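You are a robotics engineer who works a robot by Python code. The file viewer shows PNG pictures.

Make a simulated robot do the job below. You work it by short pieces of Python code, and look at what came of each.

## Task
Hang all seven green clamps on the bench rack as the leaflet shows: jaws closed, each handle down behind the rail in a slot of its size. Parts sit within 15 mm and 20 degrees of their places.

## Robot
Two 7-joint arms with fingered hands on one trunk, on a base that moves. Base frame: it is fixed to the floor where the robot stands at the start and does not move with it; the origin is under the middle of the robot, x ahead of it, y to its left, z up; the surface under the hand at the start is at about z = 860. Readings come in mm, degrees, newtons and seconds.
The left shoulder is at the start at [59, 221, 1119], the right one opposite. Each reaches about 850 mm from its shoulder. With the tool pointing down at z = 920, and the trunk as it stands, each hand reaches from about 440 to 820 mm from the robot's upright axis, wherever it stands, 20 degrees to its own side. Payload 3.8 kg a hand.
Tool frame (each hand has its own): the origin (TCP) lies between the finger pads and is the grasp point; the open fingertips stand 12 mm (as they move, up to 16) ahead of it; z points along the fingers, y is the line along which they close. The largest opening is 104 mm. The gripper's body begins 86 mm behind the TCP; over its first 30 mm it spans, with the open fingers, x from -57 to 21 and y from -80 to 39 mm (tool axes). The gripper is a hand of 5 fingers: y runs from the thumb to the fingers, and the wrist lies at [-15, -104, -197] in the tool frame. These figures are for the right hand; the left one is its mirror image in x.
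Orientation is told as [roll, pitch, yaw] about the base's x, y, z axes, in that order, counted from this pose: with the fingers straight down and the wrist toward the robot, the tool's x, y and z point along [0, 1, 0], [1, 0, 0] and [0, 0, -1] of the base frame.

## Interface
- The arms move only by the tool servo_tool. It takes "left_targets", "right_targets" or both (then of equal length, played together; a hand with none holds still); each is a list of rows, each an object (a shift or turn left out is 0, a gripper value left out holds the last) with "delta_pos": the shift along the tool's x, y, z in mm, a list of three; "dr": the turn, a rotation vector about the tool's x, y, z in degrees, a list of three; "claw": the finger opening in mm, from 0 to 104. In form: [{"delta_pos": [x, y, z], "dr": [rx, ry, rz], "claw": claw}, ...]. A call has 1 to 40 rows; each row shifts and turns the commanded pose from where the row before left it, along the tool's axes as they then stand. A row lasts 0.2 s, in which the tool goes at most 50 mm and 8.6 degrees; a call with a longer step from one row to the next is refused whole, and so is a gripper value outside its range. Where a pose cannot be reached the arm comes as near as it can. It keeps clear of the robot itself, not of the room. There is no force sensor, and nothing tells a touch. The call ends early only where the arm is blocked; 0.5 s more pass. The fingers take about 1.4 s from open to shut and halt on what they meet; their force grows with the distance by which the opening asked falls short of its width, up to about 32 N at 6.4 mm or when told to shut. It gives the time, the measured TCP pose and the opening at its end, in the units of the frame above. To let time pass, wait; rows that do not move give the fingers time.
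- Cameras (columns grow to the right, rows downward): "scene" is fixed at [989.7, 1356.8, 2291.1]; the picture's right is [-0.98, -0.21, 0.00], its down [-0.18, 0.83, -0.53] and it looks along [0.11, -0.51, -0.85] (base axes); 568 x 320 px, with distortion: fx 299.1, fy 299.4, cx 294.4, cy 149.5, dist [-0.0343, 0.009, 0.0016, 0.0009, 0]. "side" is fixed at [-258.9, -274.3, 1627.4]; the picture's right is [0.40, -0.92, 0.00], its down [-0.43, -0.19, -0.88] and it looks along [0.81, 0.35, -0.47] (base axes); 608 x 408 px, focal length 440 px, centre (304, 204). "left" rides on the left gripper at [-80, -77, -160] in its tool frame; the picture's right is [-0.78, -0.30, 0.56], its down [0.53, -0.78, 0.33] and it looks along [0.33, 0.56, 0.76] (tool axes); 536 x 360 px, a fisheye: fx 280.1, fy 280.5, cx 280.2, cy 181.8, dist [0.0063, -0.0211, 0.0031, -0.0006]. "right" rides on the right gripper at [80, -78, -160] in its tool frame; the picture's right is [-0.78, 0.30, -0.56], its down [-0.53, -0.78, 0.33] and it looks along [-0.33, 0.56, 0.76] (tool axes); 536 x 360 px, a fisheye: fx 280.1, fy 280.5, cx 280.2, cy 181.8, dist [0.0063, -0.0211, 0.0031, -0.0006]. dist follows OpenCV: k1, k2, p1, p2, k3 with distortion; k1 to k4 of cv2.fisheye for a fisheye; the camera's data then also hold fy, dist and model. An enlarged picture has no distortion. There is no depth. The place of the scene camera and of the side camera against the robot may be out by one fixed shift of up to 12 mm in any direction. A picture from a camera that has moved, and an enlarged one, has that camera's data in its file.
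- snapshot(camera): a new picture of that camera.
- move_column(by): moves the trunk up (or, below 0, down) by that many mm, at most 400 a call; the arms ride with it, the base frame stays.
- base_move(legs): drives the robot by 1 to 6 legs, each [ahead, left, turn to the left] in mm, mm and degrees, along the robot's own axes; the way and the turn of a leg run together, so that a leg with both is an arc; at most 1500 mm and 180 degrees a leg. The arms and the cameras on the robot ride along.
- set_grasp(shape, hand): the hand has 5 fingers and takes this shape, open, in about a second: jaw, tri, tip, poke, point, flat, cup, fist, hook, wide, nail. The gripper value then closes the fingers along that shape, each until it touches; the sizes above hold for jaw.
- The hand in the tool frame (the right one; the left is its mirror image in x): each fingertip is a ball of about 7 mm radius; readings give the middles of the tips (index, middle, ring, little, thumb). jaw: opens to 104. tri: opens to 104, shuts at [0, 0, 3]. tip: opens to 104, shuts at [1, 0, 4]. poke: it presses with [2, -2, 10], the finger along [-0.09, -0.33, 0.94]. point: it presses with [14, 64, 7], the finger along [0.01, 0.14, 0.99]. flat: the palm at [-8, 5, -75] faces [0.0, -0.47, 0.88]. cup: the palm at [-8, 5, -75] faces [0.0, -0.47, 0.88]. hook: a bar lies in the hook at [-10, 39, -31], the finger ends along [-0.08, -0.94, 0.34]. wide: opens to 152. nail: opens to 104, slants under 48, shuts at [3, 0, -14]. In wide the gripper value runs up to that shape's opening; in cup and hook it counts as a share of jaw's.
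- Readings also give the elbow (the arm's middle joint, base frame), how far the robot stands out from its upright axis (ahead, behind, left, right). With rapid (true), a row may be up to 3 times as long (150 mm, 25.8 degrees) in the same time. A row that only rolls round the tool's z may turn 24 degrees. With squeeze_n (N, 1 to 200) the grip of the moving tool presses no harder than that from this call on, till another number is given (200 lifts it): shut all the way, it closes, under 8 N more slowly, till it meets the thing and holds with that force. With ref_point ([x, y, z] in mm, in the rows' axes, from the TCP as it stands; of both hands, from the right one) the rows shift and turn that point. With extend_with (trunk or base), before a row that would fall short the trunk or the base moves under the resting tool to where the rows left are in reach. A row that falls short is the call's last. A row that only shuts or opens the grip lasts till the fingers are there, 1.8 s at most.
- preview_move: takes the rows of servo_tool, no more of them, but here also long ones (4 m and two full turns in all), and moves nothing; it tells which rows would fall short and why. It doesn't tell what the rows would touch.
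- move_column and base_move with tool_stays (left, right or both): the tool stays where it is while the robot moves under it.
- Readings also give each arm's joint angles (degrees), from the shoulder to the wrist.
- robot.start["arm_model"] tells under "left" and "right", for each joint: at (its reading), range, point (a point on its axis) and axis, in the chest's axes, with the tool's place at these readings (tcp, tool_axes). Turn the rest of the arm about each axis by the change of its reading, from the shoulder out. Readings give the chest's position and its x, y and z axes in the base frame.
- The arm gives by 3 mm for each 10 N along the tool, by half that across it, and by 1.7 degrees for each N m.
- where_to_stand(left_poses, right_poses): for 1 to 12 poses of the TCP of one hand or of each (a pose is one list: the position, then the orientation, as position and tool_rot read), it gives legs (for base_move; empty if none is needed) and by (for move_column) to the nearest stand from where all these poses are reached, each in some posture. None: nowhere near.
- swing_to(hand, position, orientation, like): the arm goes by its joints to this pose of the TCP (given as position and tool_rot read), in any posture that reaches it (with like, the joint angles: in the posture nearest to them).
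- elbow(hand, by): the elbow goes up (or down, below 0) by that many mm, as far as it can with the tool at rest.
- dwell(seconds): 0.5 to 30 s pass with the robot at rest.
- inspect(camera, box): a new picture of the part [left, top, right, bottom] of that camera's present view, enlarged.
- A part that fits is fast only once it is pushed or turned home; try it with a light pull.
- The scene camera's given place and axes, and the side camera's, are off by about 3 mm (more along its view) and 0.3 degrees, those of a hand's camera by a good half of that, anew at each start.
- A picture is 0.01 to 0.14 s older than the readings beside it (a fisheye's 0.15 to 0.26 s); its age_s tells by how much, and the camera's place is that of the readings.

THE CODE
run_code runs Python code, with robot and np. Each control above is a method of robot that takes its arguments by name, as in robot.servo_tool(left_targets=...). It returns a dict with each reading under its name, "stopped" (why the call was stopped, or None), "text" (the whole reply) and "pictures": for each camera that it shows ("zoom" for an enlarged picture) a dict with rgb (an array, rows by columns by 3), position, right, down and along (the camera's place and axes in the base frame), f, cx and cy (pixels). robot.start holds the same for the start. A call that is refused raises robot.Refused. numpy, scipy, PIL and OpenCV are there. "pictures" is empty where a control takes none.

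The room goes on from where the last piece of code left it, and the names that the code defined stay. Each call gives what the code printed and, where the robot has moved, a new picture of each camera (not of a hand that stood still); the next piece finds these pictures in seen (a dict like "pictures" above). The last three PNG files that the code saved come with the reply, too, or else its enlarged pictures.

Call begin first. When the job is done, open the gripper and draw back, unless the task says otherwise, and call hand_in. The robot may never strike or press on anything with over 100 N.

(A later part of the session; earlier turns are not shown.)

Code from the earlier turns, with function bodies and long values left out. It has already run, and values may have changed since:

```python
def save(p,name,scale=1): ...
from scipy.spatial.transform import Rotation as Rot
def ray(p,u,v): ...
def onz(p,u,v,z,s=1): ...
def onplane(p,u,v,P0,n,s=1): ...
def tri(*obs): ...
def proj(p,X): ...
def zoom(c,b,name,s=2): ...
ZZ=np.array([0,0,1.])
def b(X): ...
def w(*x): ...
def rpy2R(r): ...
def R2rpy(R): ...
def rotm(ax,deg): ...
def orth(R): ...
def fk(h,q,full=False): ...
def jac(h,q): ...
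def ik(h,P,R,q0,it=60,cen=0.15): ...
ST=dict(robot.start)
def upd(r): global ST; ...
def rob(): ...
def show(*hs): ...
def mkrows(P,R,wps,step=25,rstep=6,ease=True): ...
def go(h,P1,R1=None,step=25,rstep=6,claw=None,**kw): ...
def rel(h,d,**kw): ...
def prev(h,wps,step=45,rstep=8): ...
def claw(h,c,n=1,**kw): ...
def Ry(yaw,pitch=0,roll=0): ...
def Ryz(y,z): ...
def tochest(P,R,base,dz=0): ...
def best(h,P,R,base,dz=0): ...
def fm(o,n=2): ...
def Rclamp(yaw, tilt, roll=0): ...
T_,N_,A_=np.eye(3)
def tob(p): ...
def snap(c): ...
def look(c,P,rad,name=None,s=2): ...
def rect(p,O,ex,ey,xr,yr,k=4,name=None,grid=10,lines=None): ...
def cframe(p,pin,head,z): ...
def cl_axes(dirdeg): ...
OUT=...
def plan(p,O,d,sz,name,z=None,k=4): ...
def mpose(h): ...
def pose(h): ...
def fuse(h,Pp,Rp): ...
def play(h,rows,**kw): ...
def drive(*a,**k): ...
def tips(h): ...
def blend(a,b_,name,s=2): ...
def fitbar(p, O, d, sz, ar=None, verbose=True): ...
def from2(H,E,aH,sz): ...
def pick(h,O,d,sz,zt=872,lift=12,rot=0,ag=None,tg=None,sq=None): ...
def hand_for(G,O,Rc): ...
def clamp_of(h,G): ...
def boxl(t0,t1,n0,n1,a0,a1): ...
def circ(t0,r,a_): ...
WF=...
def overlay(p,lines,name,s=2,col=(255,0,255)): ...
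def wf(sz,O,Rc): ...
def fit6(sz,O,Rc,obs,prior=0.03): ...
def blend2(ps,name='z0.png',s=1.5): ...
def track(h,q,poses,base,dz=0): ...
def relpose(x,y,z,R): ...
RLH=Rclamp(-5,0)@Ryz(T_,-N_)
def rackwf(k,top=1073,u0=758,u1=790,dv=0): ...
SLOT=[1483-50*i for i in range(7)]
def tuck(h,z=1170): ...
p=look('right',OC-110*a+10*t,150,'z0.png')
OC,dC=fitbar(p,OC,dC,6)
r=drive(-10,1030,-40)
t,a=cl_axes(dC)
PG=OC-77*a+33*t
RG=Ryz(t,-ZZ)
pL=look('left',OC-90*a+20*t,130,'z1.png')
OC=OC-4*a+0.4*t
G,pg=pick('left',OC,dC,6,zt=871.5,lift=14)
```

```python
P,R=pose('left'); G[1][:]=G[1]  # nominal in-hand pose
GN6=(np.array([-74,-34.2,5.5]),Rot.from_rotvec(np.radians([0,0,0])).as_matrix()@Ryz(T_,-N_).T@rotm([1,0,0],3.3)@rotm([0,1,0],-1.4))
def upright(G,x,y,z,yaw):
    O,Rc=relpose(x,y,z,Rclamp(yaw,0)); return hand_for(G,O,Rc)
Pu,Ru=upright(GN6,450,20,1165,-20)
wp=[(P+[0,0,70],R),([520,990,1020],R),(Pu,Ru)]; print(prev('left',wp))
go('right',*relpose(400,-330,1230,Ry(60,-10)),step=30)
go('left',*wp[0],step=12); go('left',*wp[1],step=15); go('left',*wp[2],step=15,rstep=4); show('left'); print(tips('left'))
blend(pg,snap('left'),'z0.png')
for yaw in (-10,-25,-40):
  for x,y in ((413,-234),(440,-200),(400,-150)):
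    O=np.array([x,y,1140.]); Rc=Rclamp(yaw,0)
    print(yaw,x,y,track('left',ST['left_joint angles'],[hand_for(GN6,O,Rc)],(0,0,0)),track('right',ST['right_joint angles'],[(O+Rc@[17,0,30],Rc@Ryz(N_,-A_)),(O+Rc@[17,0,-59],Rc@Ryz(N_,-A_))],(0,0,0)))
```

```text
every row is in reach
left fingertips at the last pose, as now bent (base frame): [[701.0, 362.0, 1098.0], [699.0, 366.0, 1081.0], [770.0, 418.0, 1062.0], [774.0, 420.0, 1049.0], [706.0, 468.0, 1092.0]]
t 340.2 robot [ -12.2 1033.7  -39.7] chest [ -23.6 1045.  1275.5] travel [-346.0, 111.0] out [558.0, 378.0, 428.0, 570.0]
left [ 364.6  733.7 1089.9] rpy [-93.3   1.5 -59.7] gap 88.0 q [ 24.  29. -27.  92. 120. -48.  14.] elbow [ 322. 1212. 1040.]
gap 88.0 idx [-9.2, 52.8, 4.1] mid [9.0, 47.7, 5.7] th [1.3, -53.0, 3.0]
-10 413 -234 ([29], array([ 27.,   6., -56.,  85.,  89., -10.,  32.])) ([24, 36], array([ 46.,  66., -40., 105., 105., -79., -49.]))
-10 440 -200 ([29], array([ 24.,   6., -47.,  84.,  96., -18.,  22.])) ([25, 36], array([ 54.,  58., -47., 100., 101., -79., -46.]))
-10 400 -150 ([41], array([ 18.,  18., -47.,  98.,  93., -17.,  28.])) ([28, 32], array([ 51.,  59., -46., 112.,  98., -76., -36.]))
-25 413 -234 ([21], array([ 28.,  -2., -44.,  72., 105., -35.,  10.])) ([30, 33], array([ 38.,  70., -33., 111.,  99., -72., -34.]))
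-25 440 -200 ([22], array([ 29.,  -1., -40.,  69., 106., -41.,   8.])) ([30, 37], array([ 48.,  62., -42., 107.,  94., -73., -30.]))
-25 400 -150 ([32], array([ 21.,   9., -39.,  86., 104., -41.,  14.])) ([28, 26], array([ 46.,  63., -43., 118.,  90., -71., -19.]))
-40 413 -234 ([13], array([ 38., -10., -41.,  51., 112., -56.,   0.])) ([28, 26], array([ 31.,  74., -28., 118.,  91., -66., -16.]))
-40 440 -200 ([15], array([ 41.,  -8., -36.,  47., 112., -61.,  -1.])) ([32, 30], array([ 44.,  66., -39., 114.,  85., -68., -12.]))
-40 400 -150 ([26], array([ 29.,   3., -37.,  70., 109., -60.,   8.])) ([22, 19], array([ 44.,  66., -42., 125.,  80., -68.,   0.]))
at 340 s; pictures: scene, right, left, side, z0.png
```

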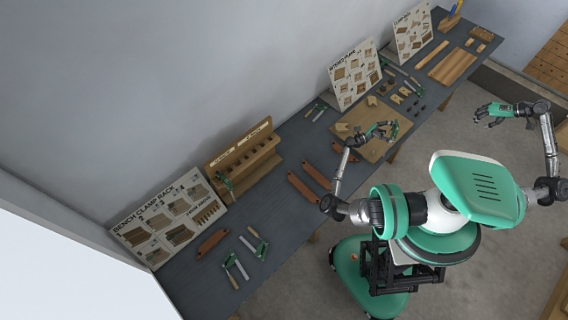

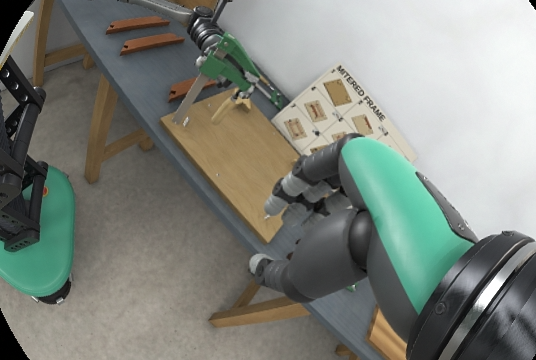

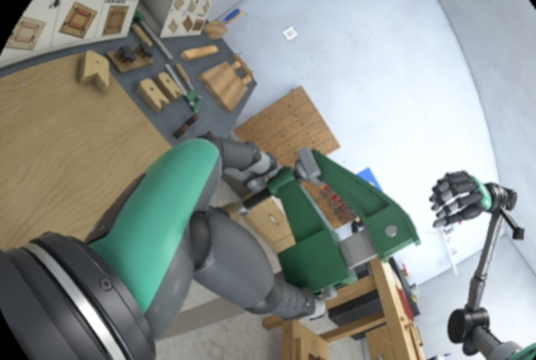

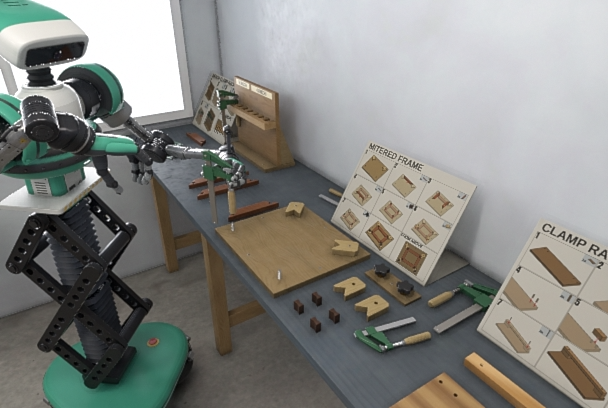

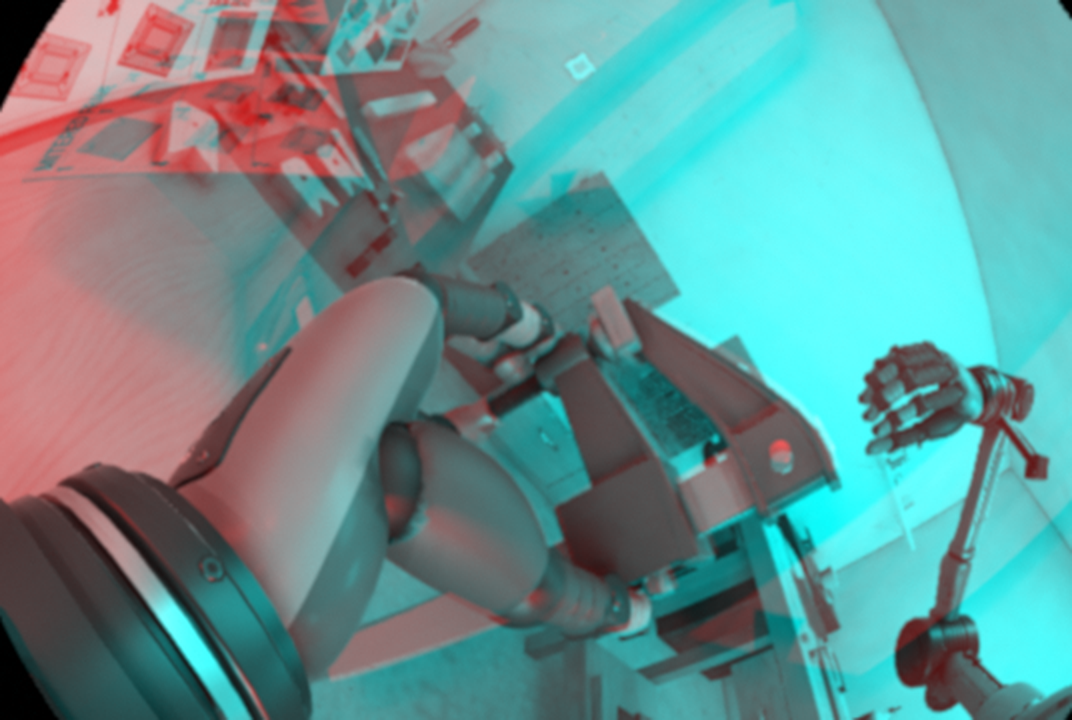

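```python
HO=(420,-210,-20)
def to_stand(k,G,zO,u0=0):
    r=drive(u0-15,SLOT[k]-70,10,turn_first=True); 
    go('left',*upright(G,HO[0],HO[1],zO+15,HO[2]),step=15)
    r=drive(u0,SLOT[k]-70,48); print(r.get('cut short'))
    go('left',*upright(G,HO[0],HO[1],zO,HO[2]),step=10); print(tips('left'))
go('right',*relpose(400,-330,1250,Ry(60,-10)),step=30)
to_stand(1,GN6,1140)
O,Rc=clamp_of('left',GN6); P2=O+Rc@[17,0,-59]; R2=Rc@Ryz(N_,-A_)
go('right',O+Rc@[17,-30,70],R2,step=20,claw=42); show()
qr=look('right',O+Rc@[25,0,-70],110); overlay(qr,wf(6,O,Rc),'z0.png')
ql=look('left',O+Rc@[25,0,-40],100); overlay(ql,wf(6,O,Rc),'z1.png')
```

```text
None
gap 87.2 idx [-7.9, 53.3, 3.2] mid [10.2, 46.9, 4.7] th [1.6, -53.1, 3.9]
t 357.0 robot [  -2.9 1363.9   48. ] chest [ -15.1 1349.8 1275.3] travel [-346.0, 110.0] out [529.0, 393.0, 345.0, 542.0]
left [ 462.  1552.3 1065. ] rpy [-93.4   1.4  28.1] gap 87.2 q [ 30.   4. -46.  80. 104. -29.  15.] elbow [ -51. 1646. 1027.]
right [ 462.7 1518.  1210.2] rpy [  0.    0.  118.2] gap 40.2 q [ 58.  59. -23. 105. 102. -97. -28.] elbow [ 457. 1183. 1207.]
at 357 s; pictures: scene, right, left, side, z0.png, z1.png
```

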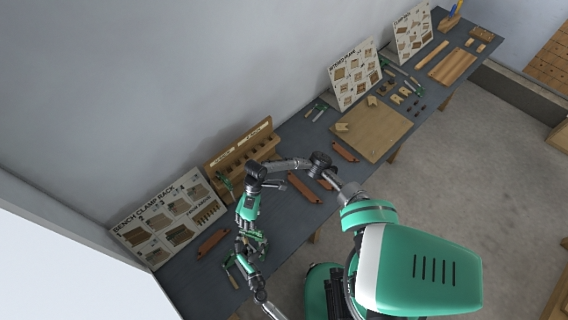

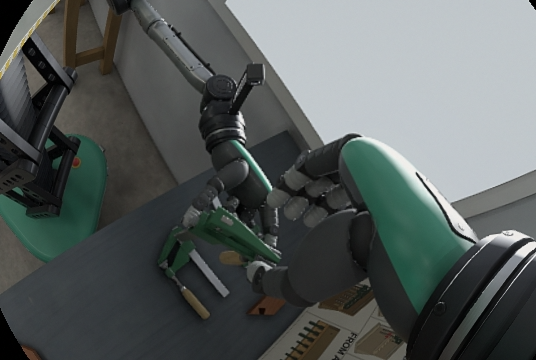

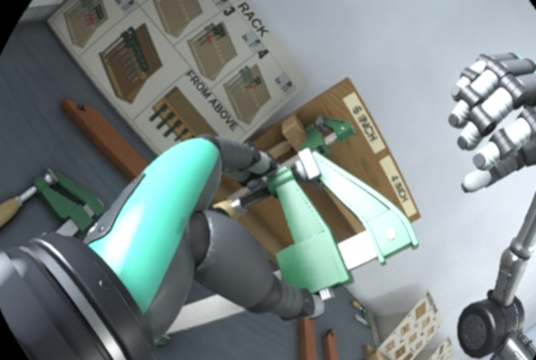

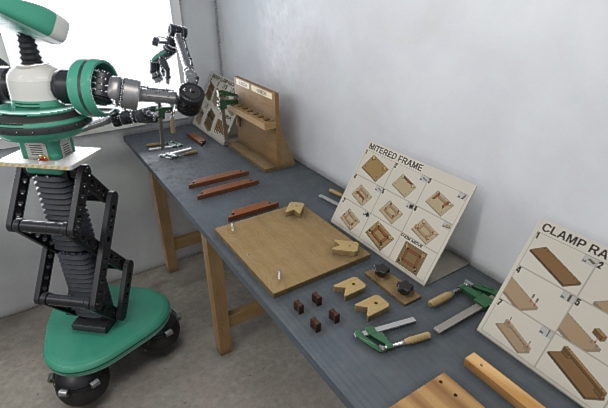

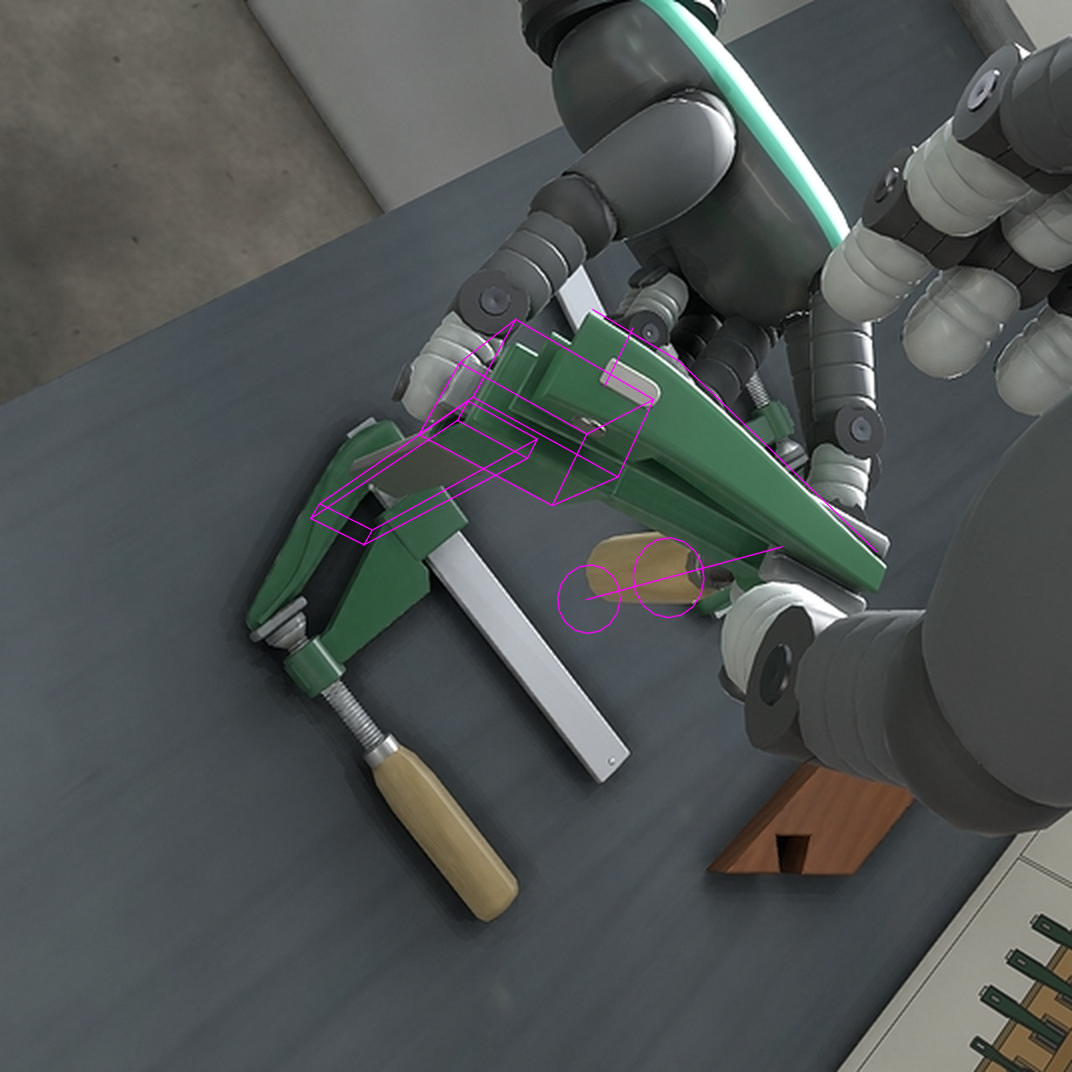

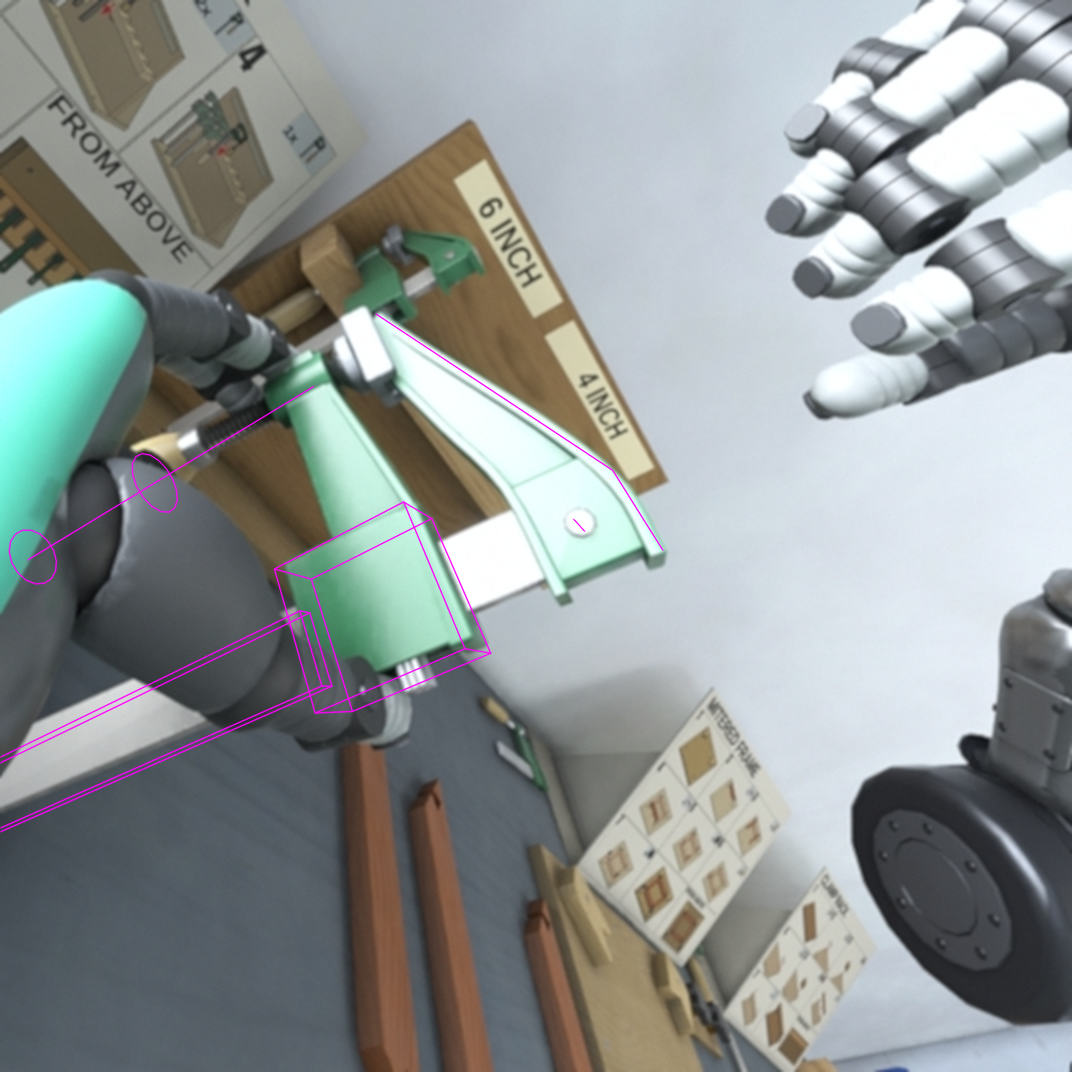

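```python
O2,Rc2=fit6(6,O,Rc,[(qr,'top',630,382),(qr,'riv-',592,425),(qr,'pin-',371,487),(qr,'tip',882,577),(qr,'hc',617,567),(ql,'riv+',580,522),(ql,'tip',376,315),(ql,'tab',415,675),(ql,'fer',193,448)],prior=0.01)
P,R=pose('left'); G=(R.T@(O2-P),R.T@Rc2)
go('left',*upright(G,HO[0],HO[1],1140,HO[2]),step=5,rstep=2); print(tips('left'))
O,Rc=clamp_of('left',G); P2=O+Rc@[17,0,-59]; R2=Rc@Ryz(N_,-A_)
go('right',P2+[0,0,80],R2,step=15)
qr=look('right',O+Rc@[25,0,-50],90); overlay(qr,wf(6,O,Rc),'z0.png')
```

```text
O [ 440.1 1529.  1139.6] rpy [ 6.2 -0.2 28.6] res [1.3 0.6 0.8 1.1 0.6 1.3 1.1 2.7 0.7]
gap 87.2 idx [-7.9, 53.3, 3.2] mid [10.2, 46.9, 4.7] th [1.6, -53.1, 3.9]
at 360 s; pictures: scene, right, left, side, z0.png
```

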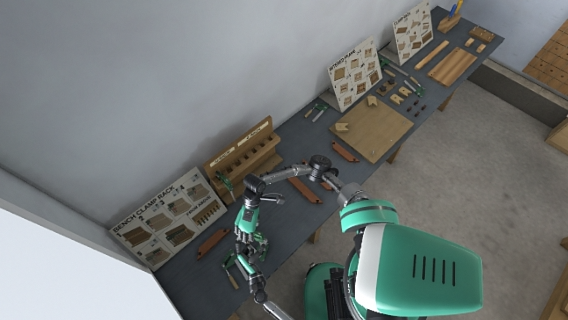

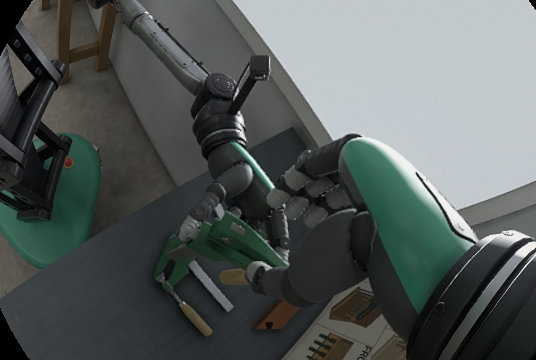

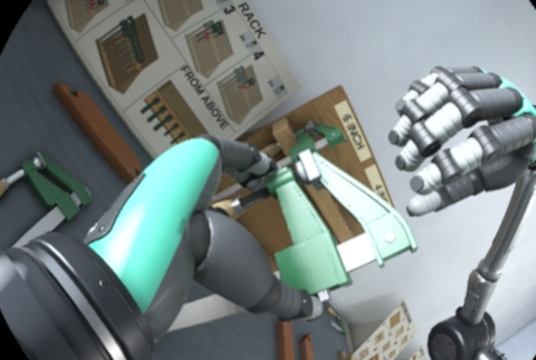

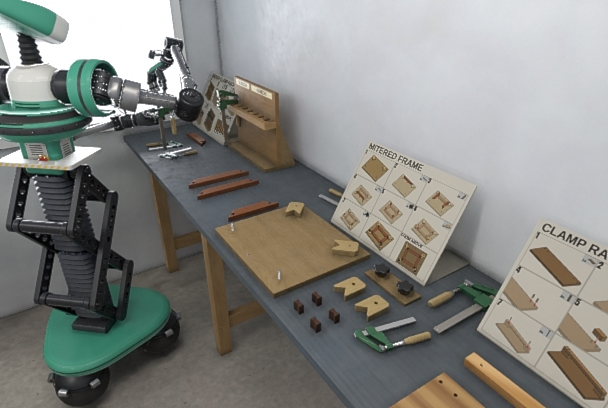

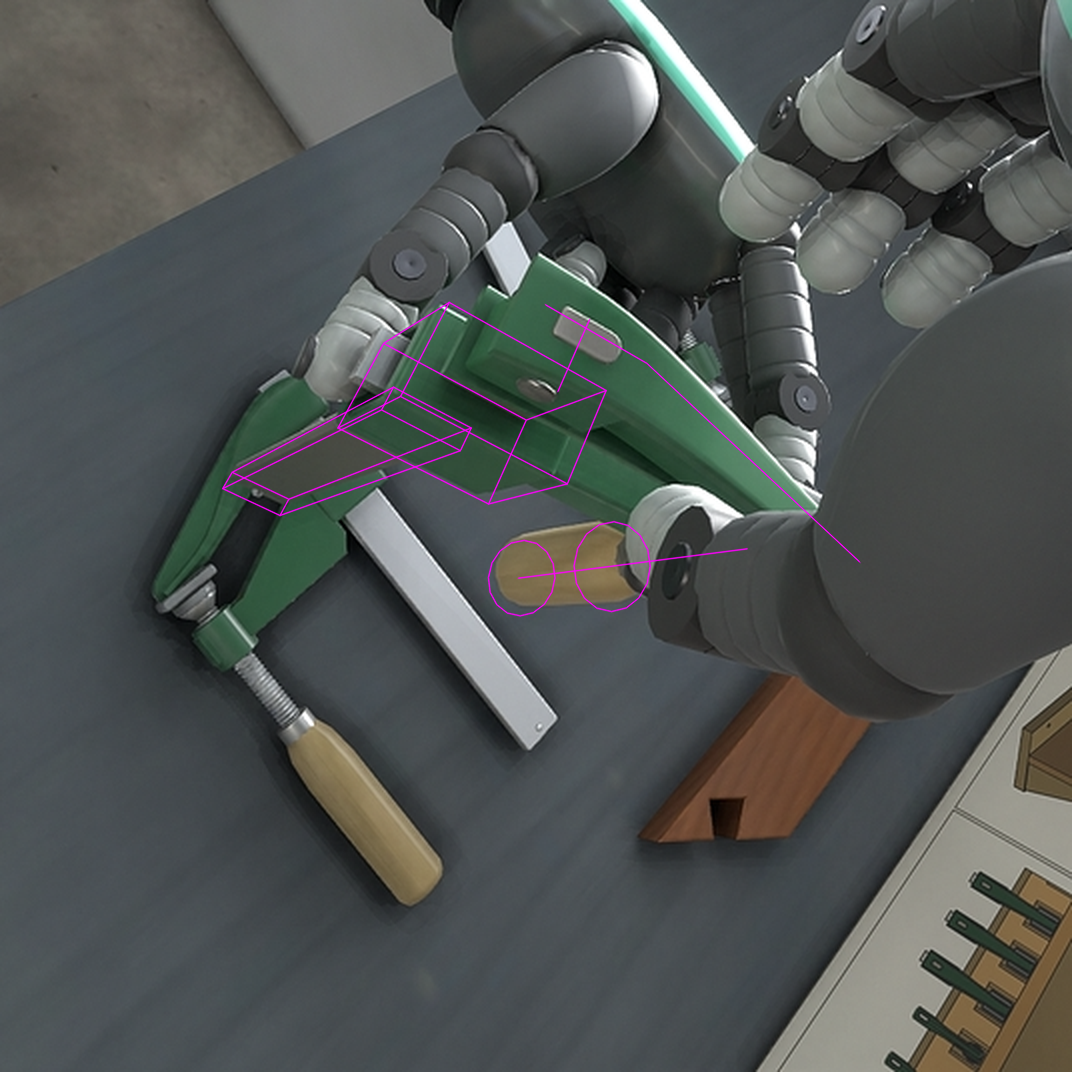

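```python
go('right',P2+[0,0,8],R2,step=10); go('right',P2,R2,step=4); print(tips('right'),tips('left'))
p0=snap('right'); claw('right',24); claw('right',0,n=4,squeeze_n=22); print(ST['right_finger_gap'],ST['right_fingertips']); p1=snap('right')
blend(p0,p1,'z0.png'); look('left',P2+[0,0,15],70,'z1.png'); look('side',P2,100,'z2.png');
```

```text
gap 40.2 idx [6.4, 28.2, 3.8] mid [-10.9, 27.8, 4.2] th [-0.2, -29.2, 2.9] gap 87.2 idx [-7.4, 52.1, 4.3] mid [10.2, 46.9, 4.7] th [2.1, -52.9, 3.1]
8.2 [[4.5, 13.1, 3.2], [-12.8, 9.6, 3.9], [-27.0, 9.8, 0.9], [-42.9, 10.8, -11.6], [0.0, -16.0, 3.3]]
at 367 s; pictures: scene, right, side, z0.png, z1.png, z2.png
```

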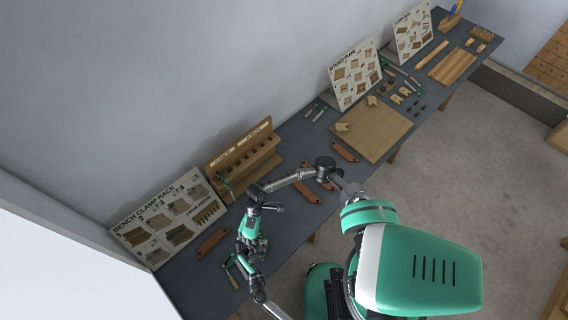

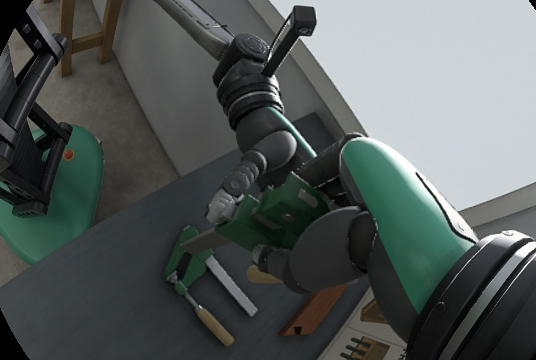

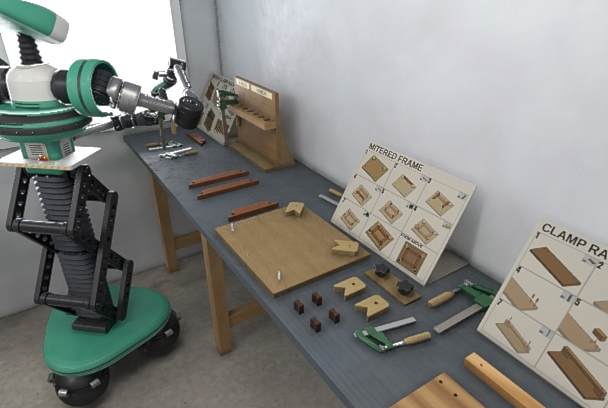

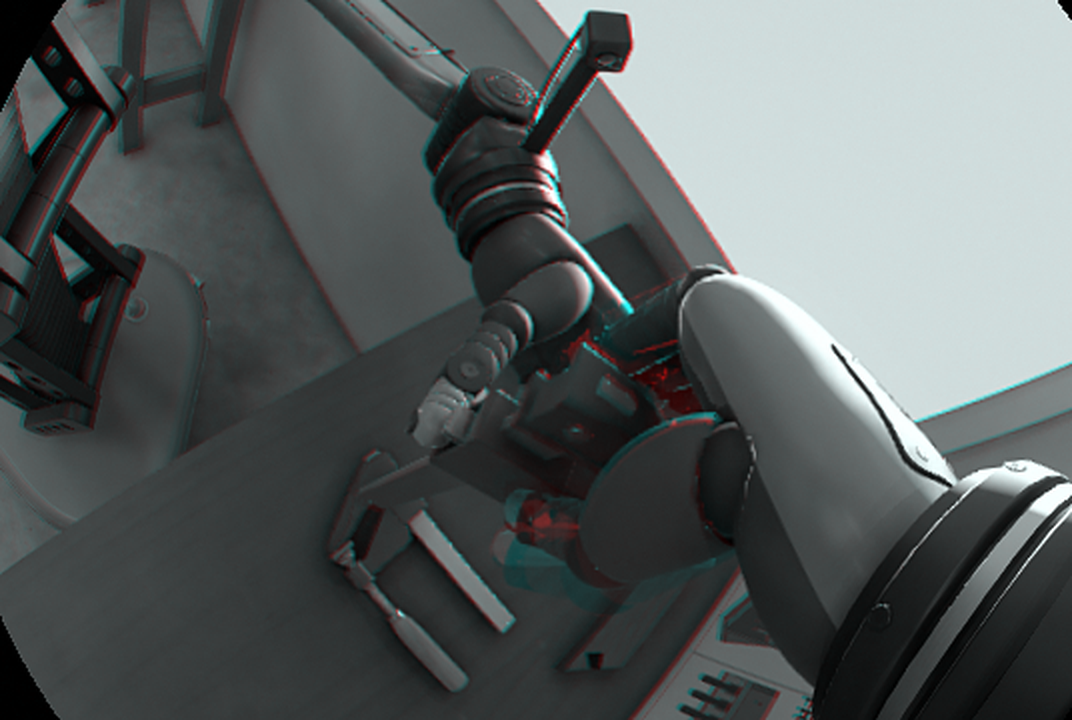

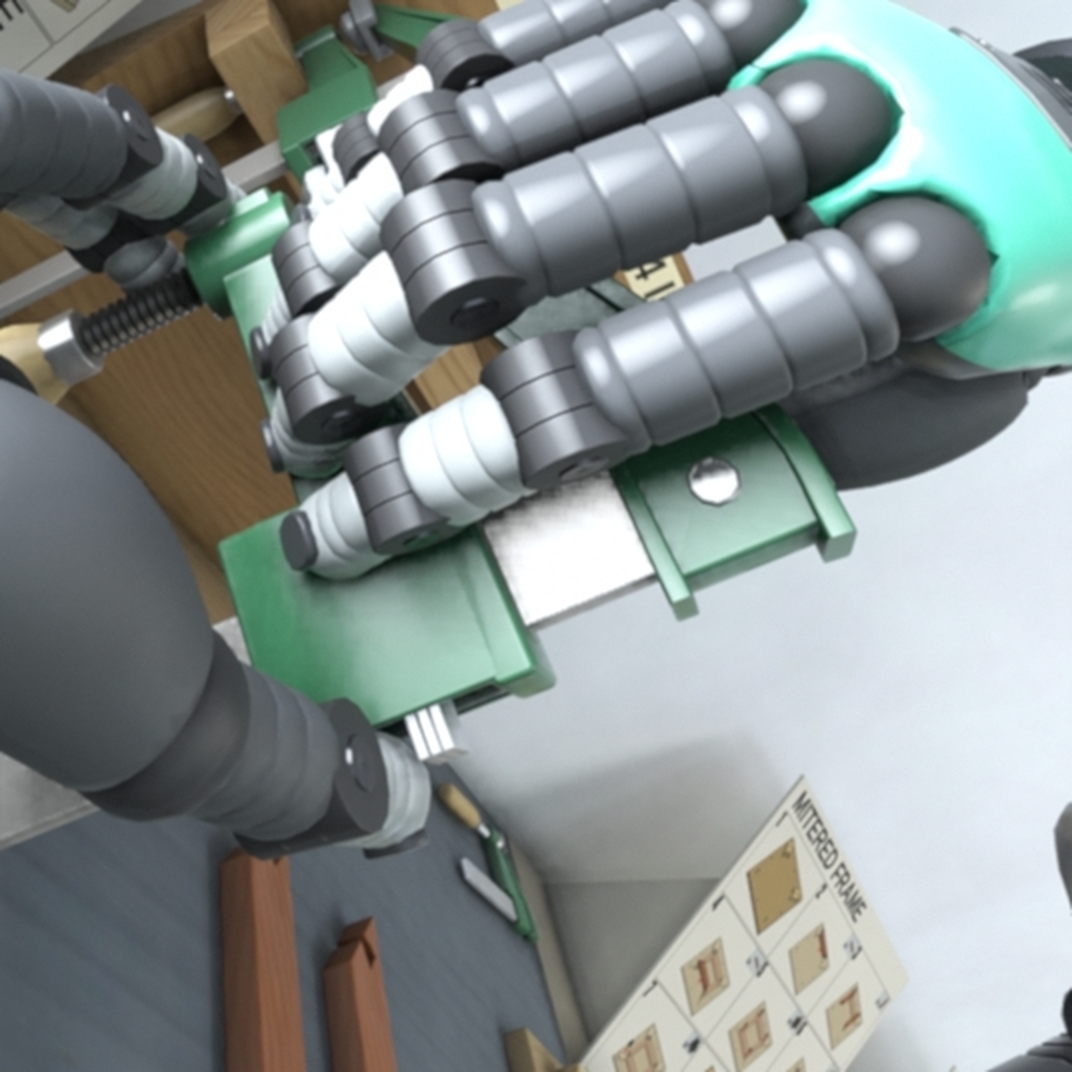

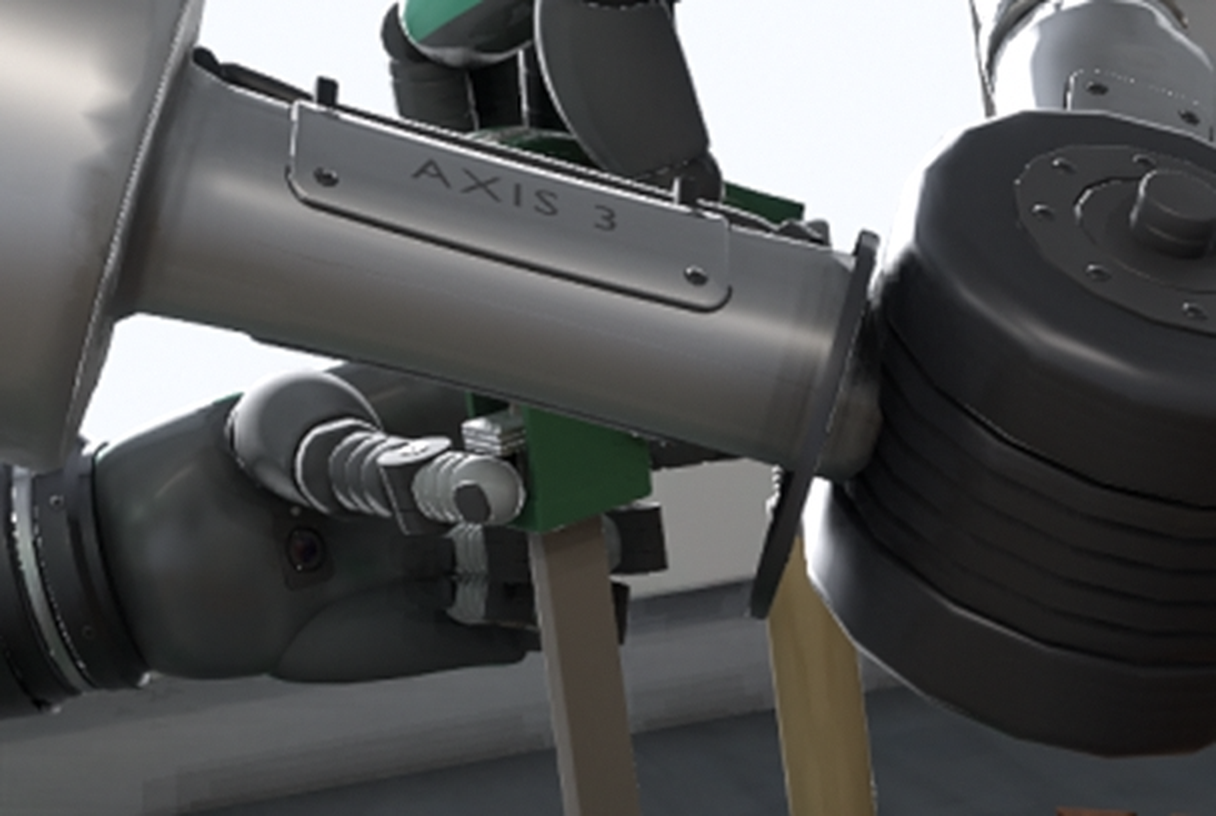

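```python
print(WF[4]); print(OUT)
claw('left',96,n=2); claw('left',104,n=3); upd(robot.dwell(seconds=1))
print(tips('left')); print(tips('right'))
t_,n_=Rc[:,0],Rc[:,1]
rel('left',2.5*t_,step=3); rel('left',30*n_,step=4); print(tips('right')); rel('left',70*n_,step=10)
show()
```

```text
[[(-7.5, -2.5, -158), (7.5, -2.5, -158), (7.5, -2.5, -51), (-7.5, -2.5, -51), (-7.5, -2.5, -158)], [(-7.5, 2.5, -158), (7.5, 2.5, -158), (7.5, 2.5, -51), (-7.5, 2.5, -51), (-7.5, 2.5, -158)], [(-7.5, -2.5, -158), (-7.5, 2.5, -158)], [(-7.5, -2.5, -51), (-7.5, 2.5, -51)], [(7.5, -2.5, -158), (7.5, 2.5, -158)], [(7.5, -2.5, -51), (7.5, 2.5, -51)], [(-11.5, -6, -51), (12, -6, -51), (12, -6, -30), (-11.5, -6, -30), (-11.5, -6, -51)], [(-11.5, 6, -51), (12, 6, -51), (12, 6, -30), (-11.5, 6, -30), (-11.5, 6, -51)], [(-11.5, -6, -51), (-11.5, 6, -51)], [(-11.5, -6, -30), (-11.5, 6, -30)], [(12, -6, -51), (12, 6, -51)], [(12, -6, -30), (12, 6, -30)], [(np.float64(66.2), np.float64(0.0), -110), (np.float64(65.5377519328482), np.float64(3.329345861576281), -110), (np.float64(63.65182899632296), np.float64(6.151828996322962), -110), (np.float64(60.82934586157628), np.float64(8.037751932848193), -110), (np.float64(57.5), np.float64(8.7), -110), (np.float64(54.17065413842372), np.float64(8.037751932848193), -110), (np.float64(51.34817100367704), np.float64(6.151828996322964), -110), (np.float64(49.462248067151805), np.float64(3.329345861576282), -110), (np.float64(48.8), np.float64(1.0654427152581972e-15), -110), (np.float64(49.462248067151805), np.float64(-3.3293458615762797), -110), (np.float64(51.34817100367704), np.float64(-6.151828996322962), -110), (np.float64(54.170654138423714), np.float64(-8.037751932848192), -110), (np.float64(57.5), np.float64(-8.7), -110), (np.float64(60.829345861576286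), np.float64(-8.037751932848193), -110), (np.float64(63.65182899632296), np.float64(-6.151828996322965), -110), (np.float64(65.5377519328482), np.float64(-3.3293458615762863), -110), (np.float64(66.2), np.float64(-2.1308854305163945e-15), -110)], [(np.float64(65.7), np.float64(0.0), -162), (np.float64(65.07581216659256), np.float64(3.1380041453937357), -162), (np.float64(63.29827560572969), np.float64(5.798275605729689), -162), (np.float64(60.63800414539374), np.float64(7.57581216659255), -162), (np.float64(57.5), np.float64(8.2), -162), (np.float64(54.36199585460626), np.float64(7.57581216659255), -162), (np.float64(51.701724394270315), np.float64(5.79827560572969), -162), (np.float64(49.92418783340745), np.float64(3.138004145393737), -162), (np.float64(49.3), np.float64(1.0042103753008295e-15), -162), (np.float64(49.92418783340745), np.float64(-3.138004145393735), -162), (np.float64(51.70172439427031), np.float64(-5.798275605729689), -162), (np.float64(54.361995854606256), np.float64(-7.575812166592549), -162), (np.float64(57.5), np.float64(-8.2), -162), (np.float64(60.63800414539374), np.float64(-7.5758121665925495), -162), (np.float64(63.298275605729685), np.float64(-5.798275605729691), -162), (np.float64(65.07581216659256), np.float64(-3.138004145393741), -162), (np.float64(65.7), np.float64(-2.008420750601659e-15), -162)], [(57.5, 0, -50), (57.5, 0, -165)], [(-6, 0, 1), (6, 0, 1)], [(6, 0, -1), (66, 0, -30)]]
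{6: {'bar': [(-9.7, -85), (-9.7, -243), (9.7, -243), (9.7, -85)], 'L': 242, 'pin': -239, 'ts': 70.5, 'hend': -189, 'hr': 11, 'w': 19.5, 'zc': 870, 'th': 5.5}, 4: {'bar': [(-7.5, -51), (-7.5, -158), (7.5, -158), (7.5, -51)], 'L': 158, 'pin': -154, 'ts': 57.5, 'hend': -165, 'hr': 8.7, 'w': 15, 'zc': 868.5, 'th': 5}}
gap 95.8 idx [-8.1, 58.0, 2.5] mid [8.9, 58.7, 4.6] th [0.1, -59.6, 2.2]
gap 7.3 idx [4.7, 13.0, 4.8] mid [-11.6, 10.2, 4.2] th [-0.7, -15.9, 2.8]
gap 7.3 idx [4.7, 13.0, 4.8] mid [-11.3, 10.4, 4.1] th [-0.7, -15.9, 2.8]
t 380.5 robot [  -2.9 1363.9   48. ] chest [ -15.  1349.9 1275.1] travel [-346.0, 110.0] out [569.0, 393.0, 345.0, 545.0]
left [ 415.8 1640.4 1065.4] rpy [-99.7   1.6  27.1] gap 101.4 q [ 27.   9. -34.  78. 116. -42.   7.] elbow [ -81. 1653. 1021.]
right [ 448.2 1543.  1080.9] rpy [  0.2   0.  117.9] gap 7.2 q [ 40.  60. -27. 110.  93. -81. -34.] elbow [ 438. 1158. 1167.]
at 381 s; pictures: scene, left, side
```

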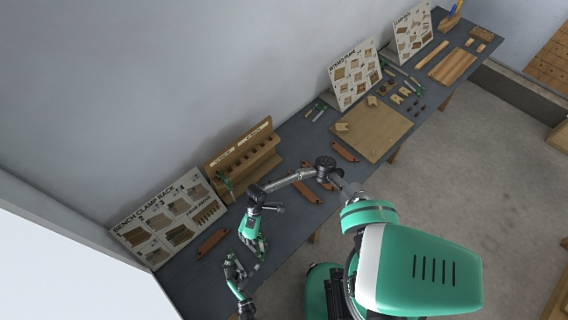

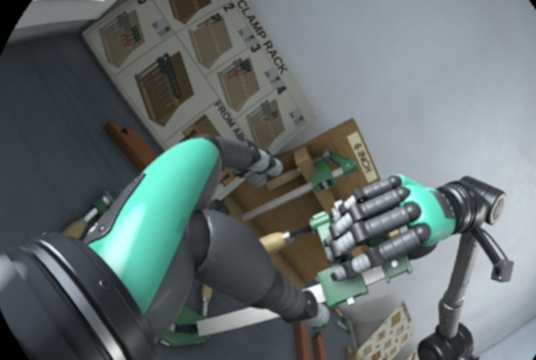

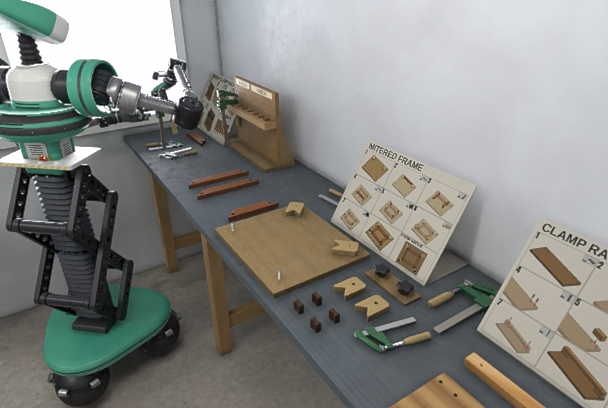

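```python
pl=look('left',O+Rc@[35,0,-120],150); pr=look('right',O+Rc@[35,0,-90],150)
overlay(pl,wf(6,O,Rc),'z0.png'); overlay(pr,wf(6,O,Rc),'z1.png'); print(pl['rgb'].shape,pr['rgb'].shape)
```

```text
(536, 536, 3) (536, 536, 3)
at 381 s; pictures: z0.png, z1.png
```

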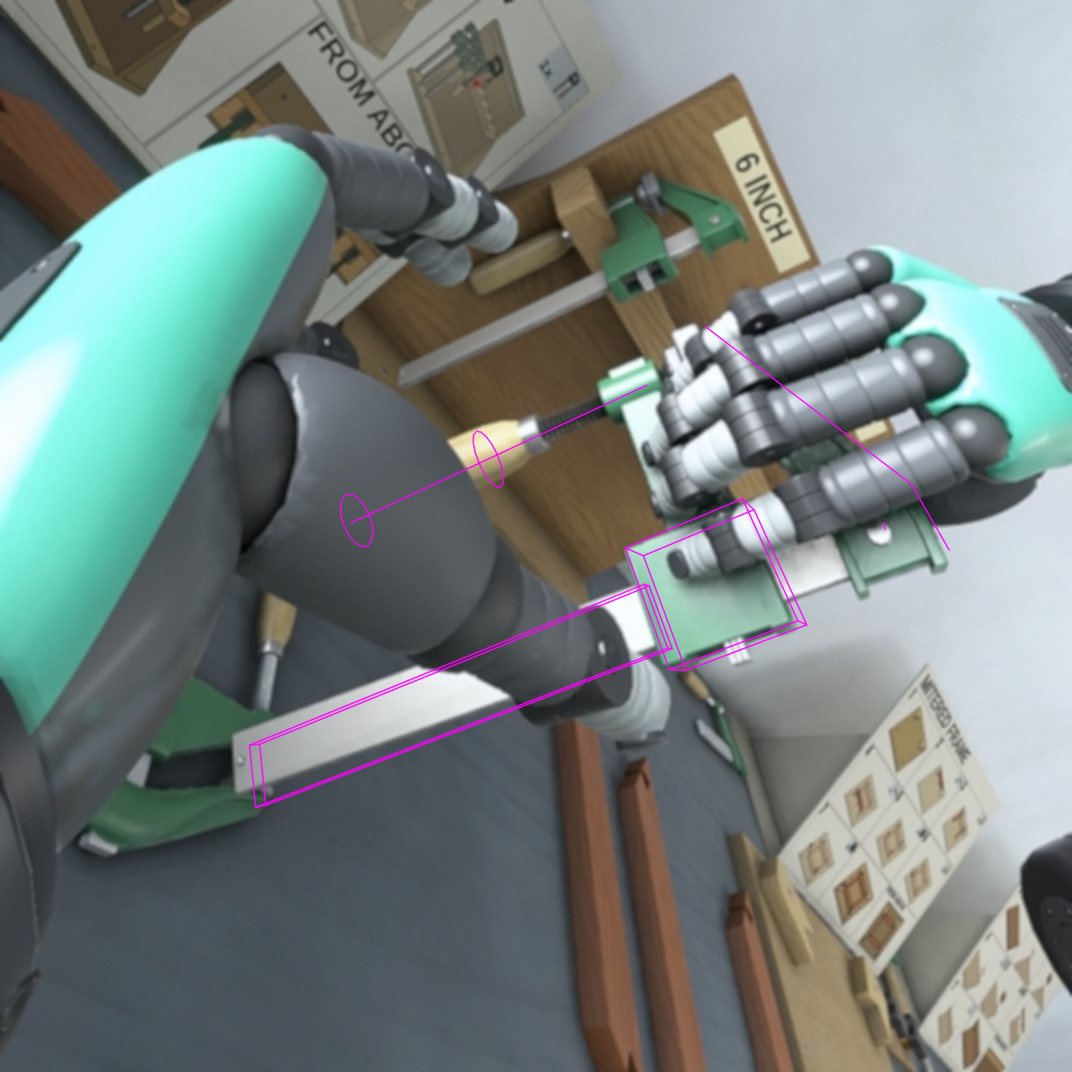

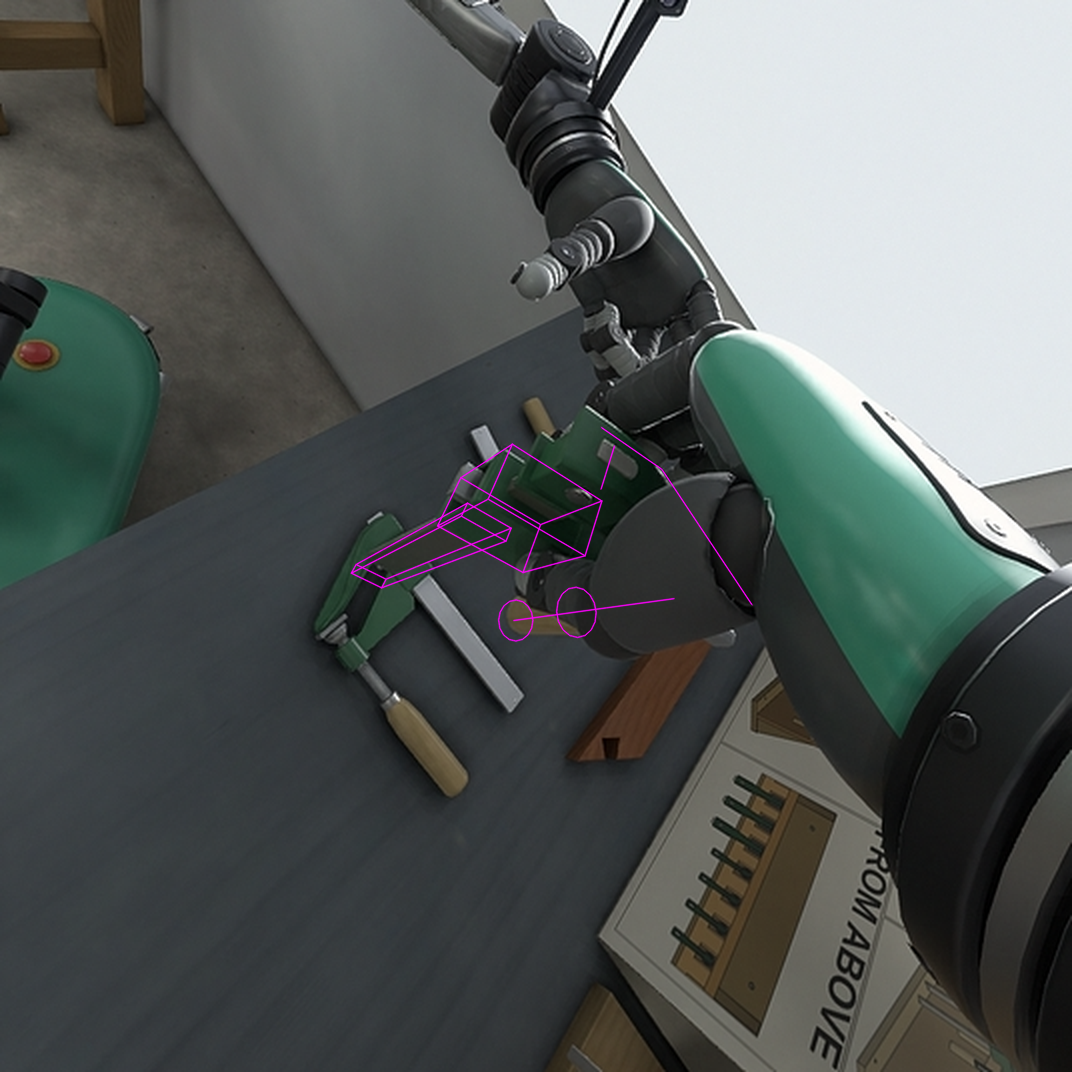

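```python
obs=[(pl,'pin+',240,759),(pl,'riv+',880,533),(pl,'fer',533,433),(pl,'tab',738,651),(pr,'top',618,457),(pr,'riv-',578,493),(pr,'hc',516,620),(pr,'pin-',381,573)]
O1,R1=fit6(6,O,Rc,obs)
overlay(pl,wf(6,O1,R1),'z0.png'); overlay(pr,wf(6,O1,R1),'z1.png')
```

```text
O [ 433.5 1532.2 1136.9] rpy [ 2.5 -1.6 24. ] res [0.6 0.8 2.1 3.3 1.3 1.5 3.3 1. ]
at 381 s; pictures: z0.png, z1.png
```

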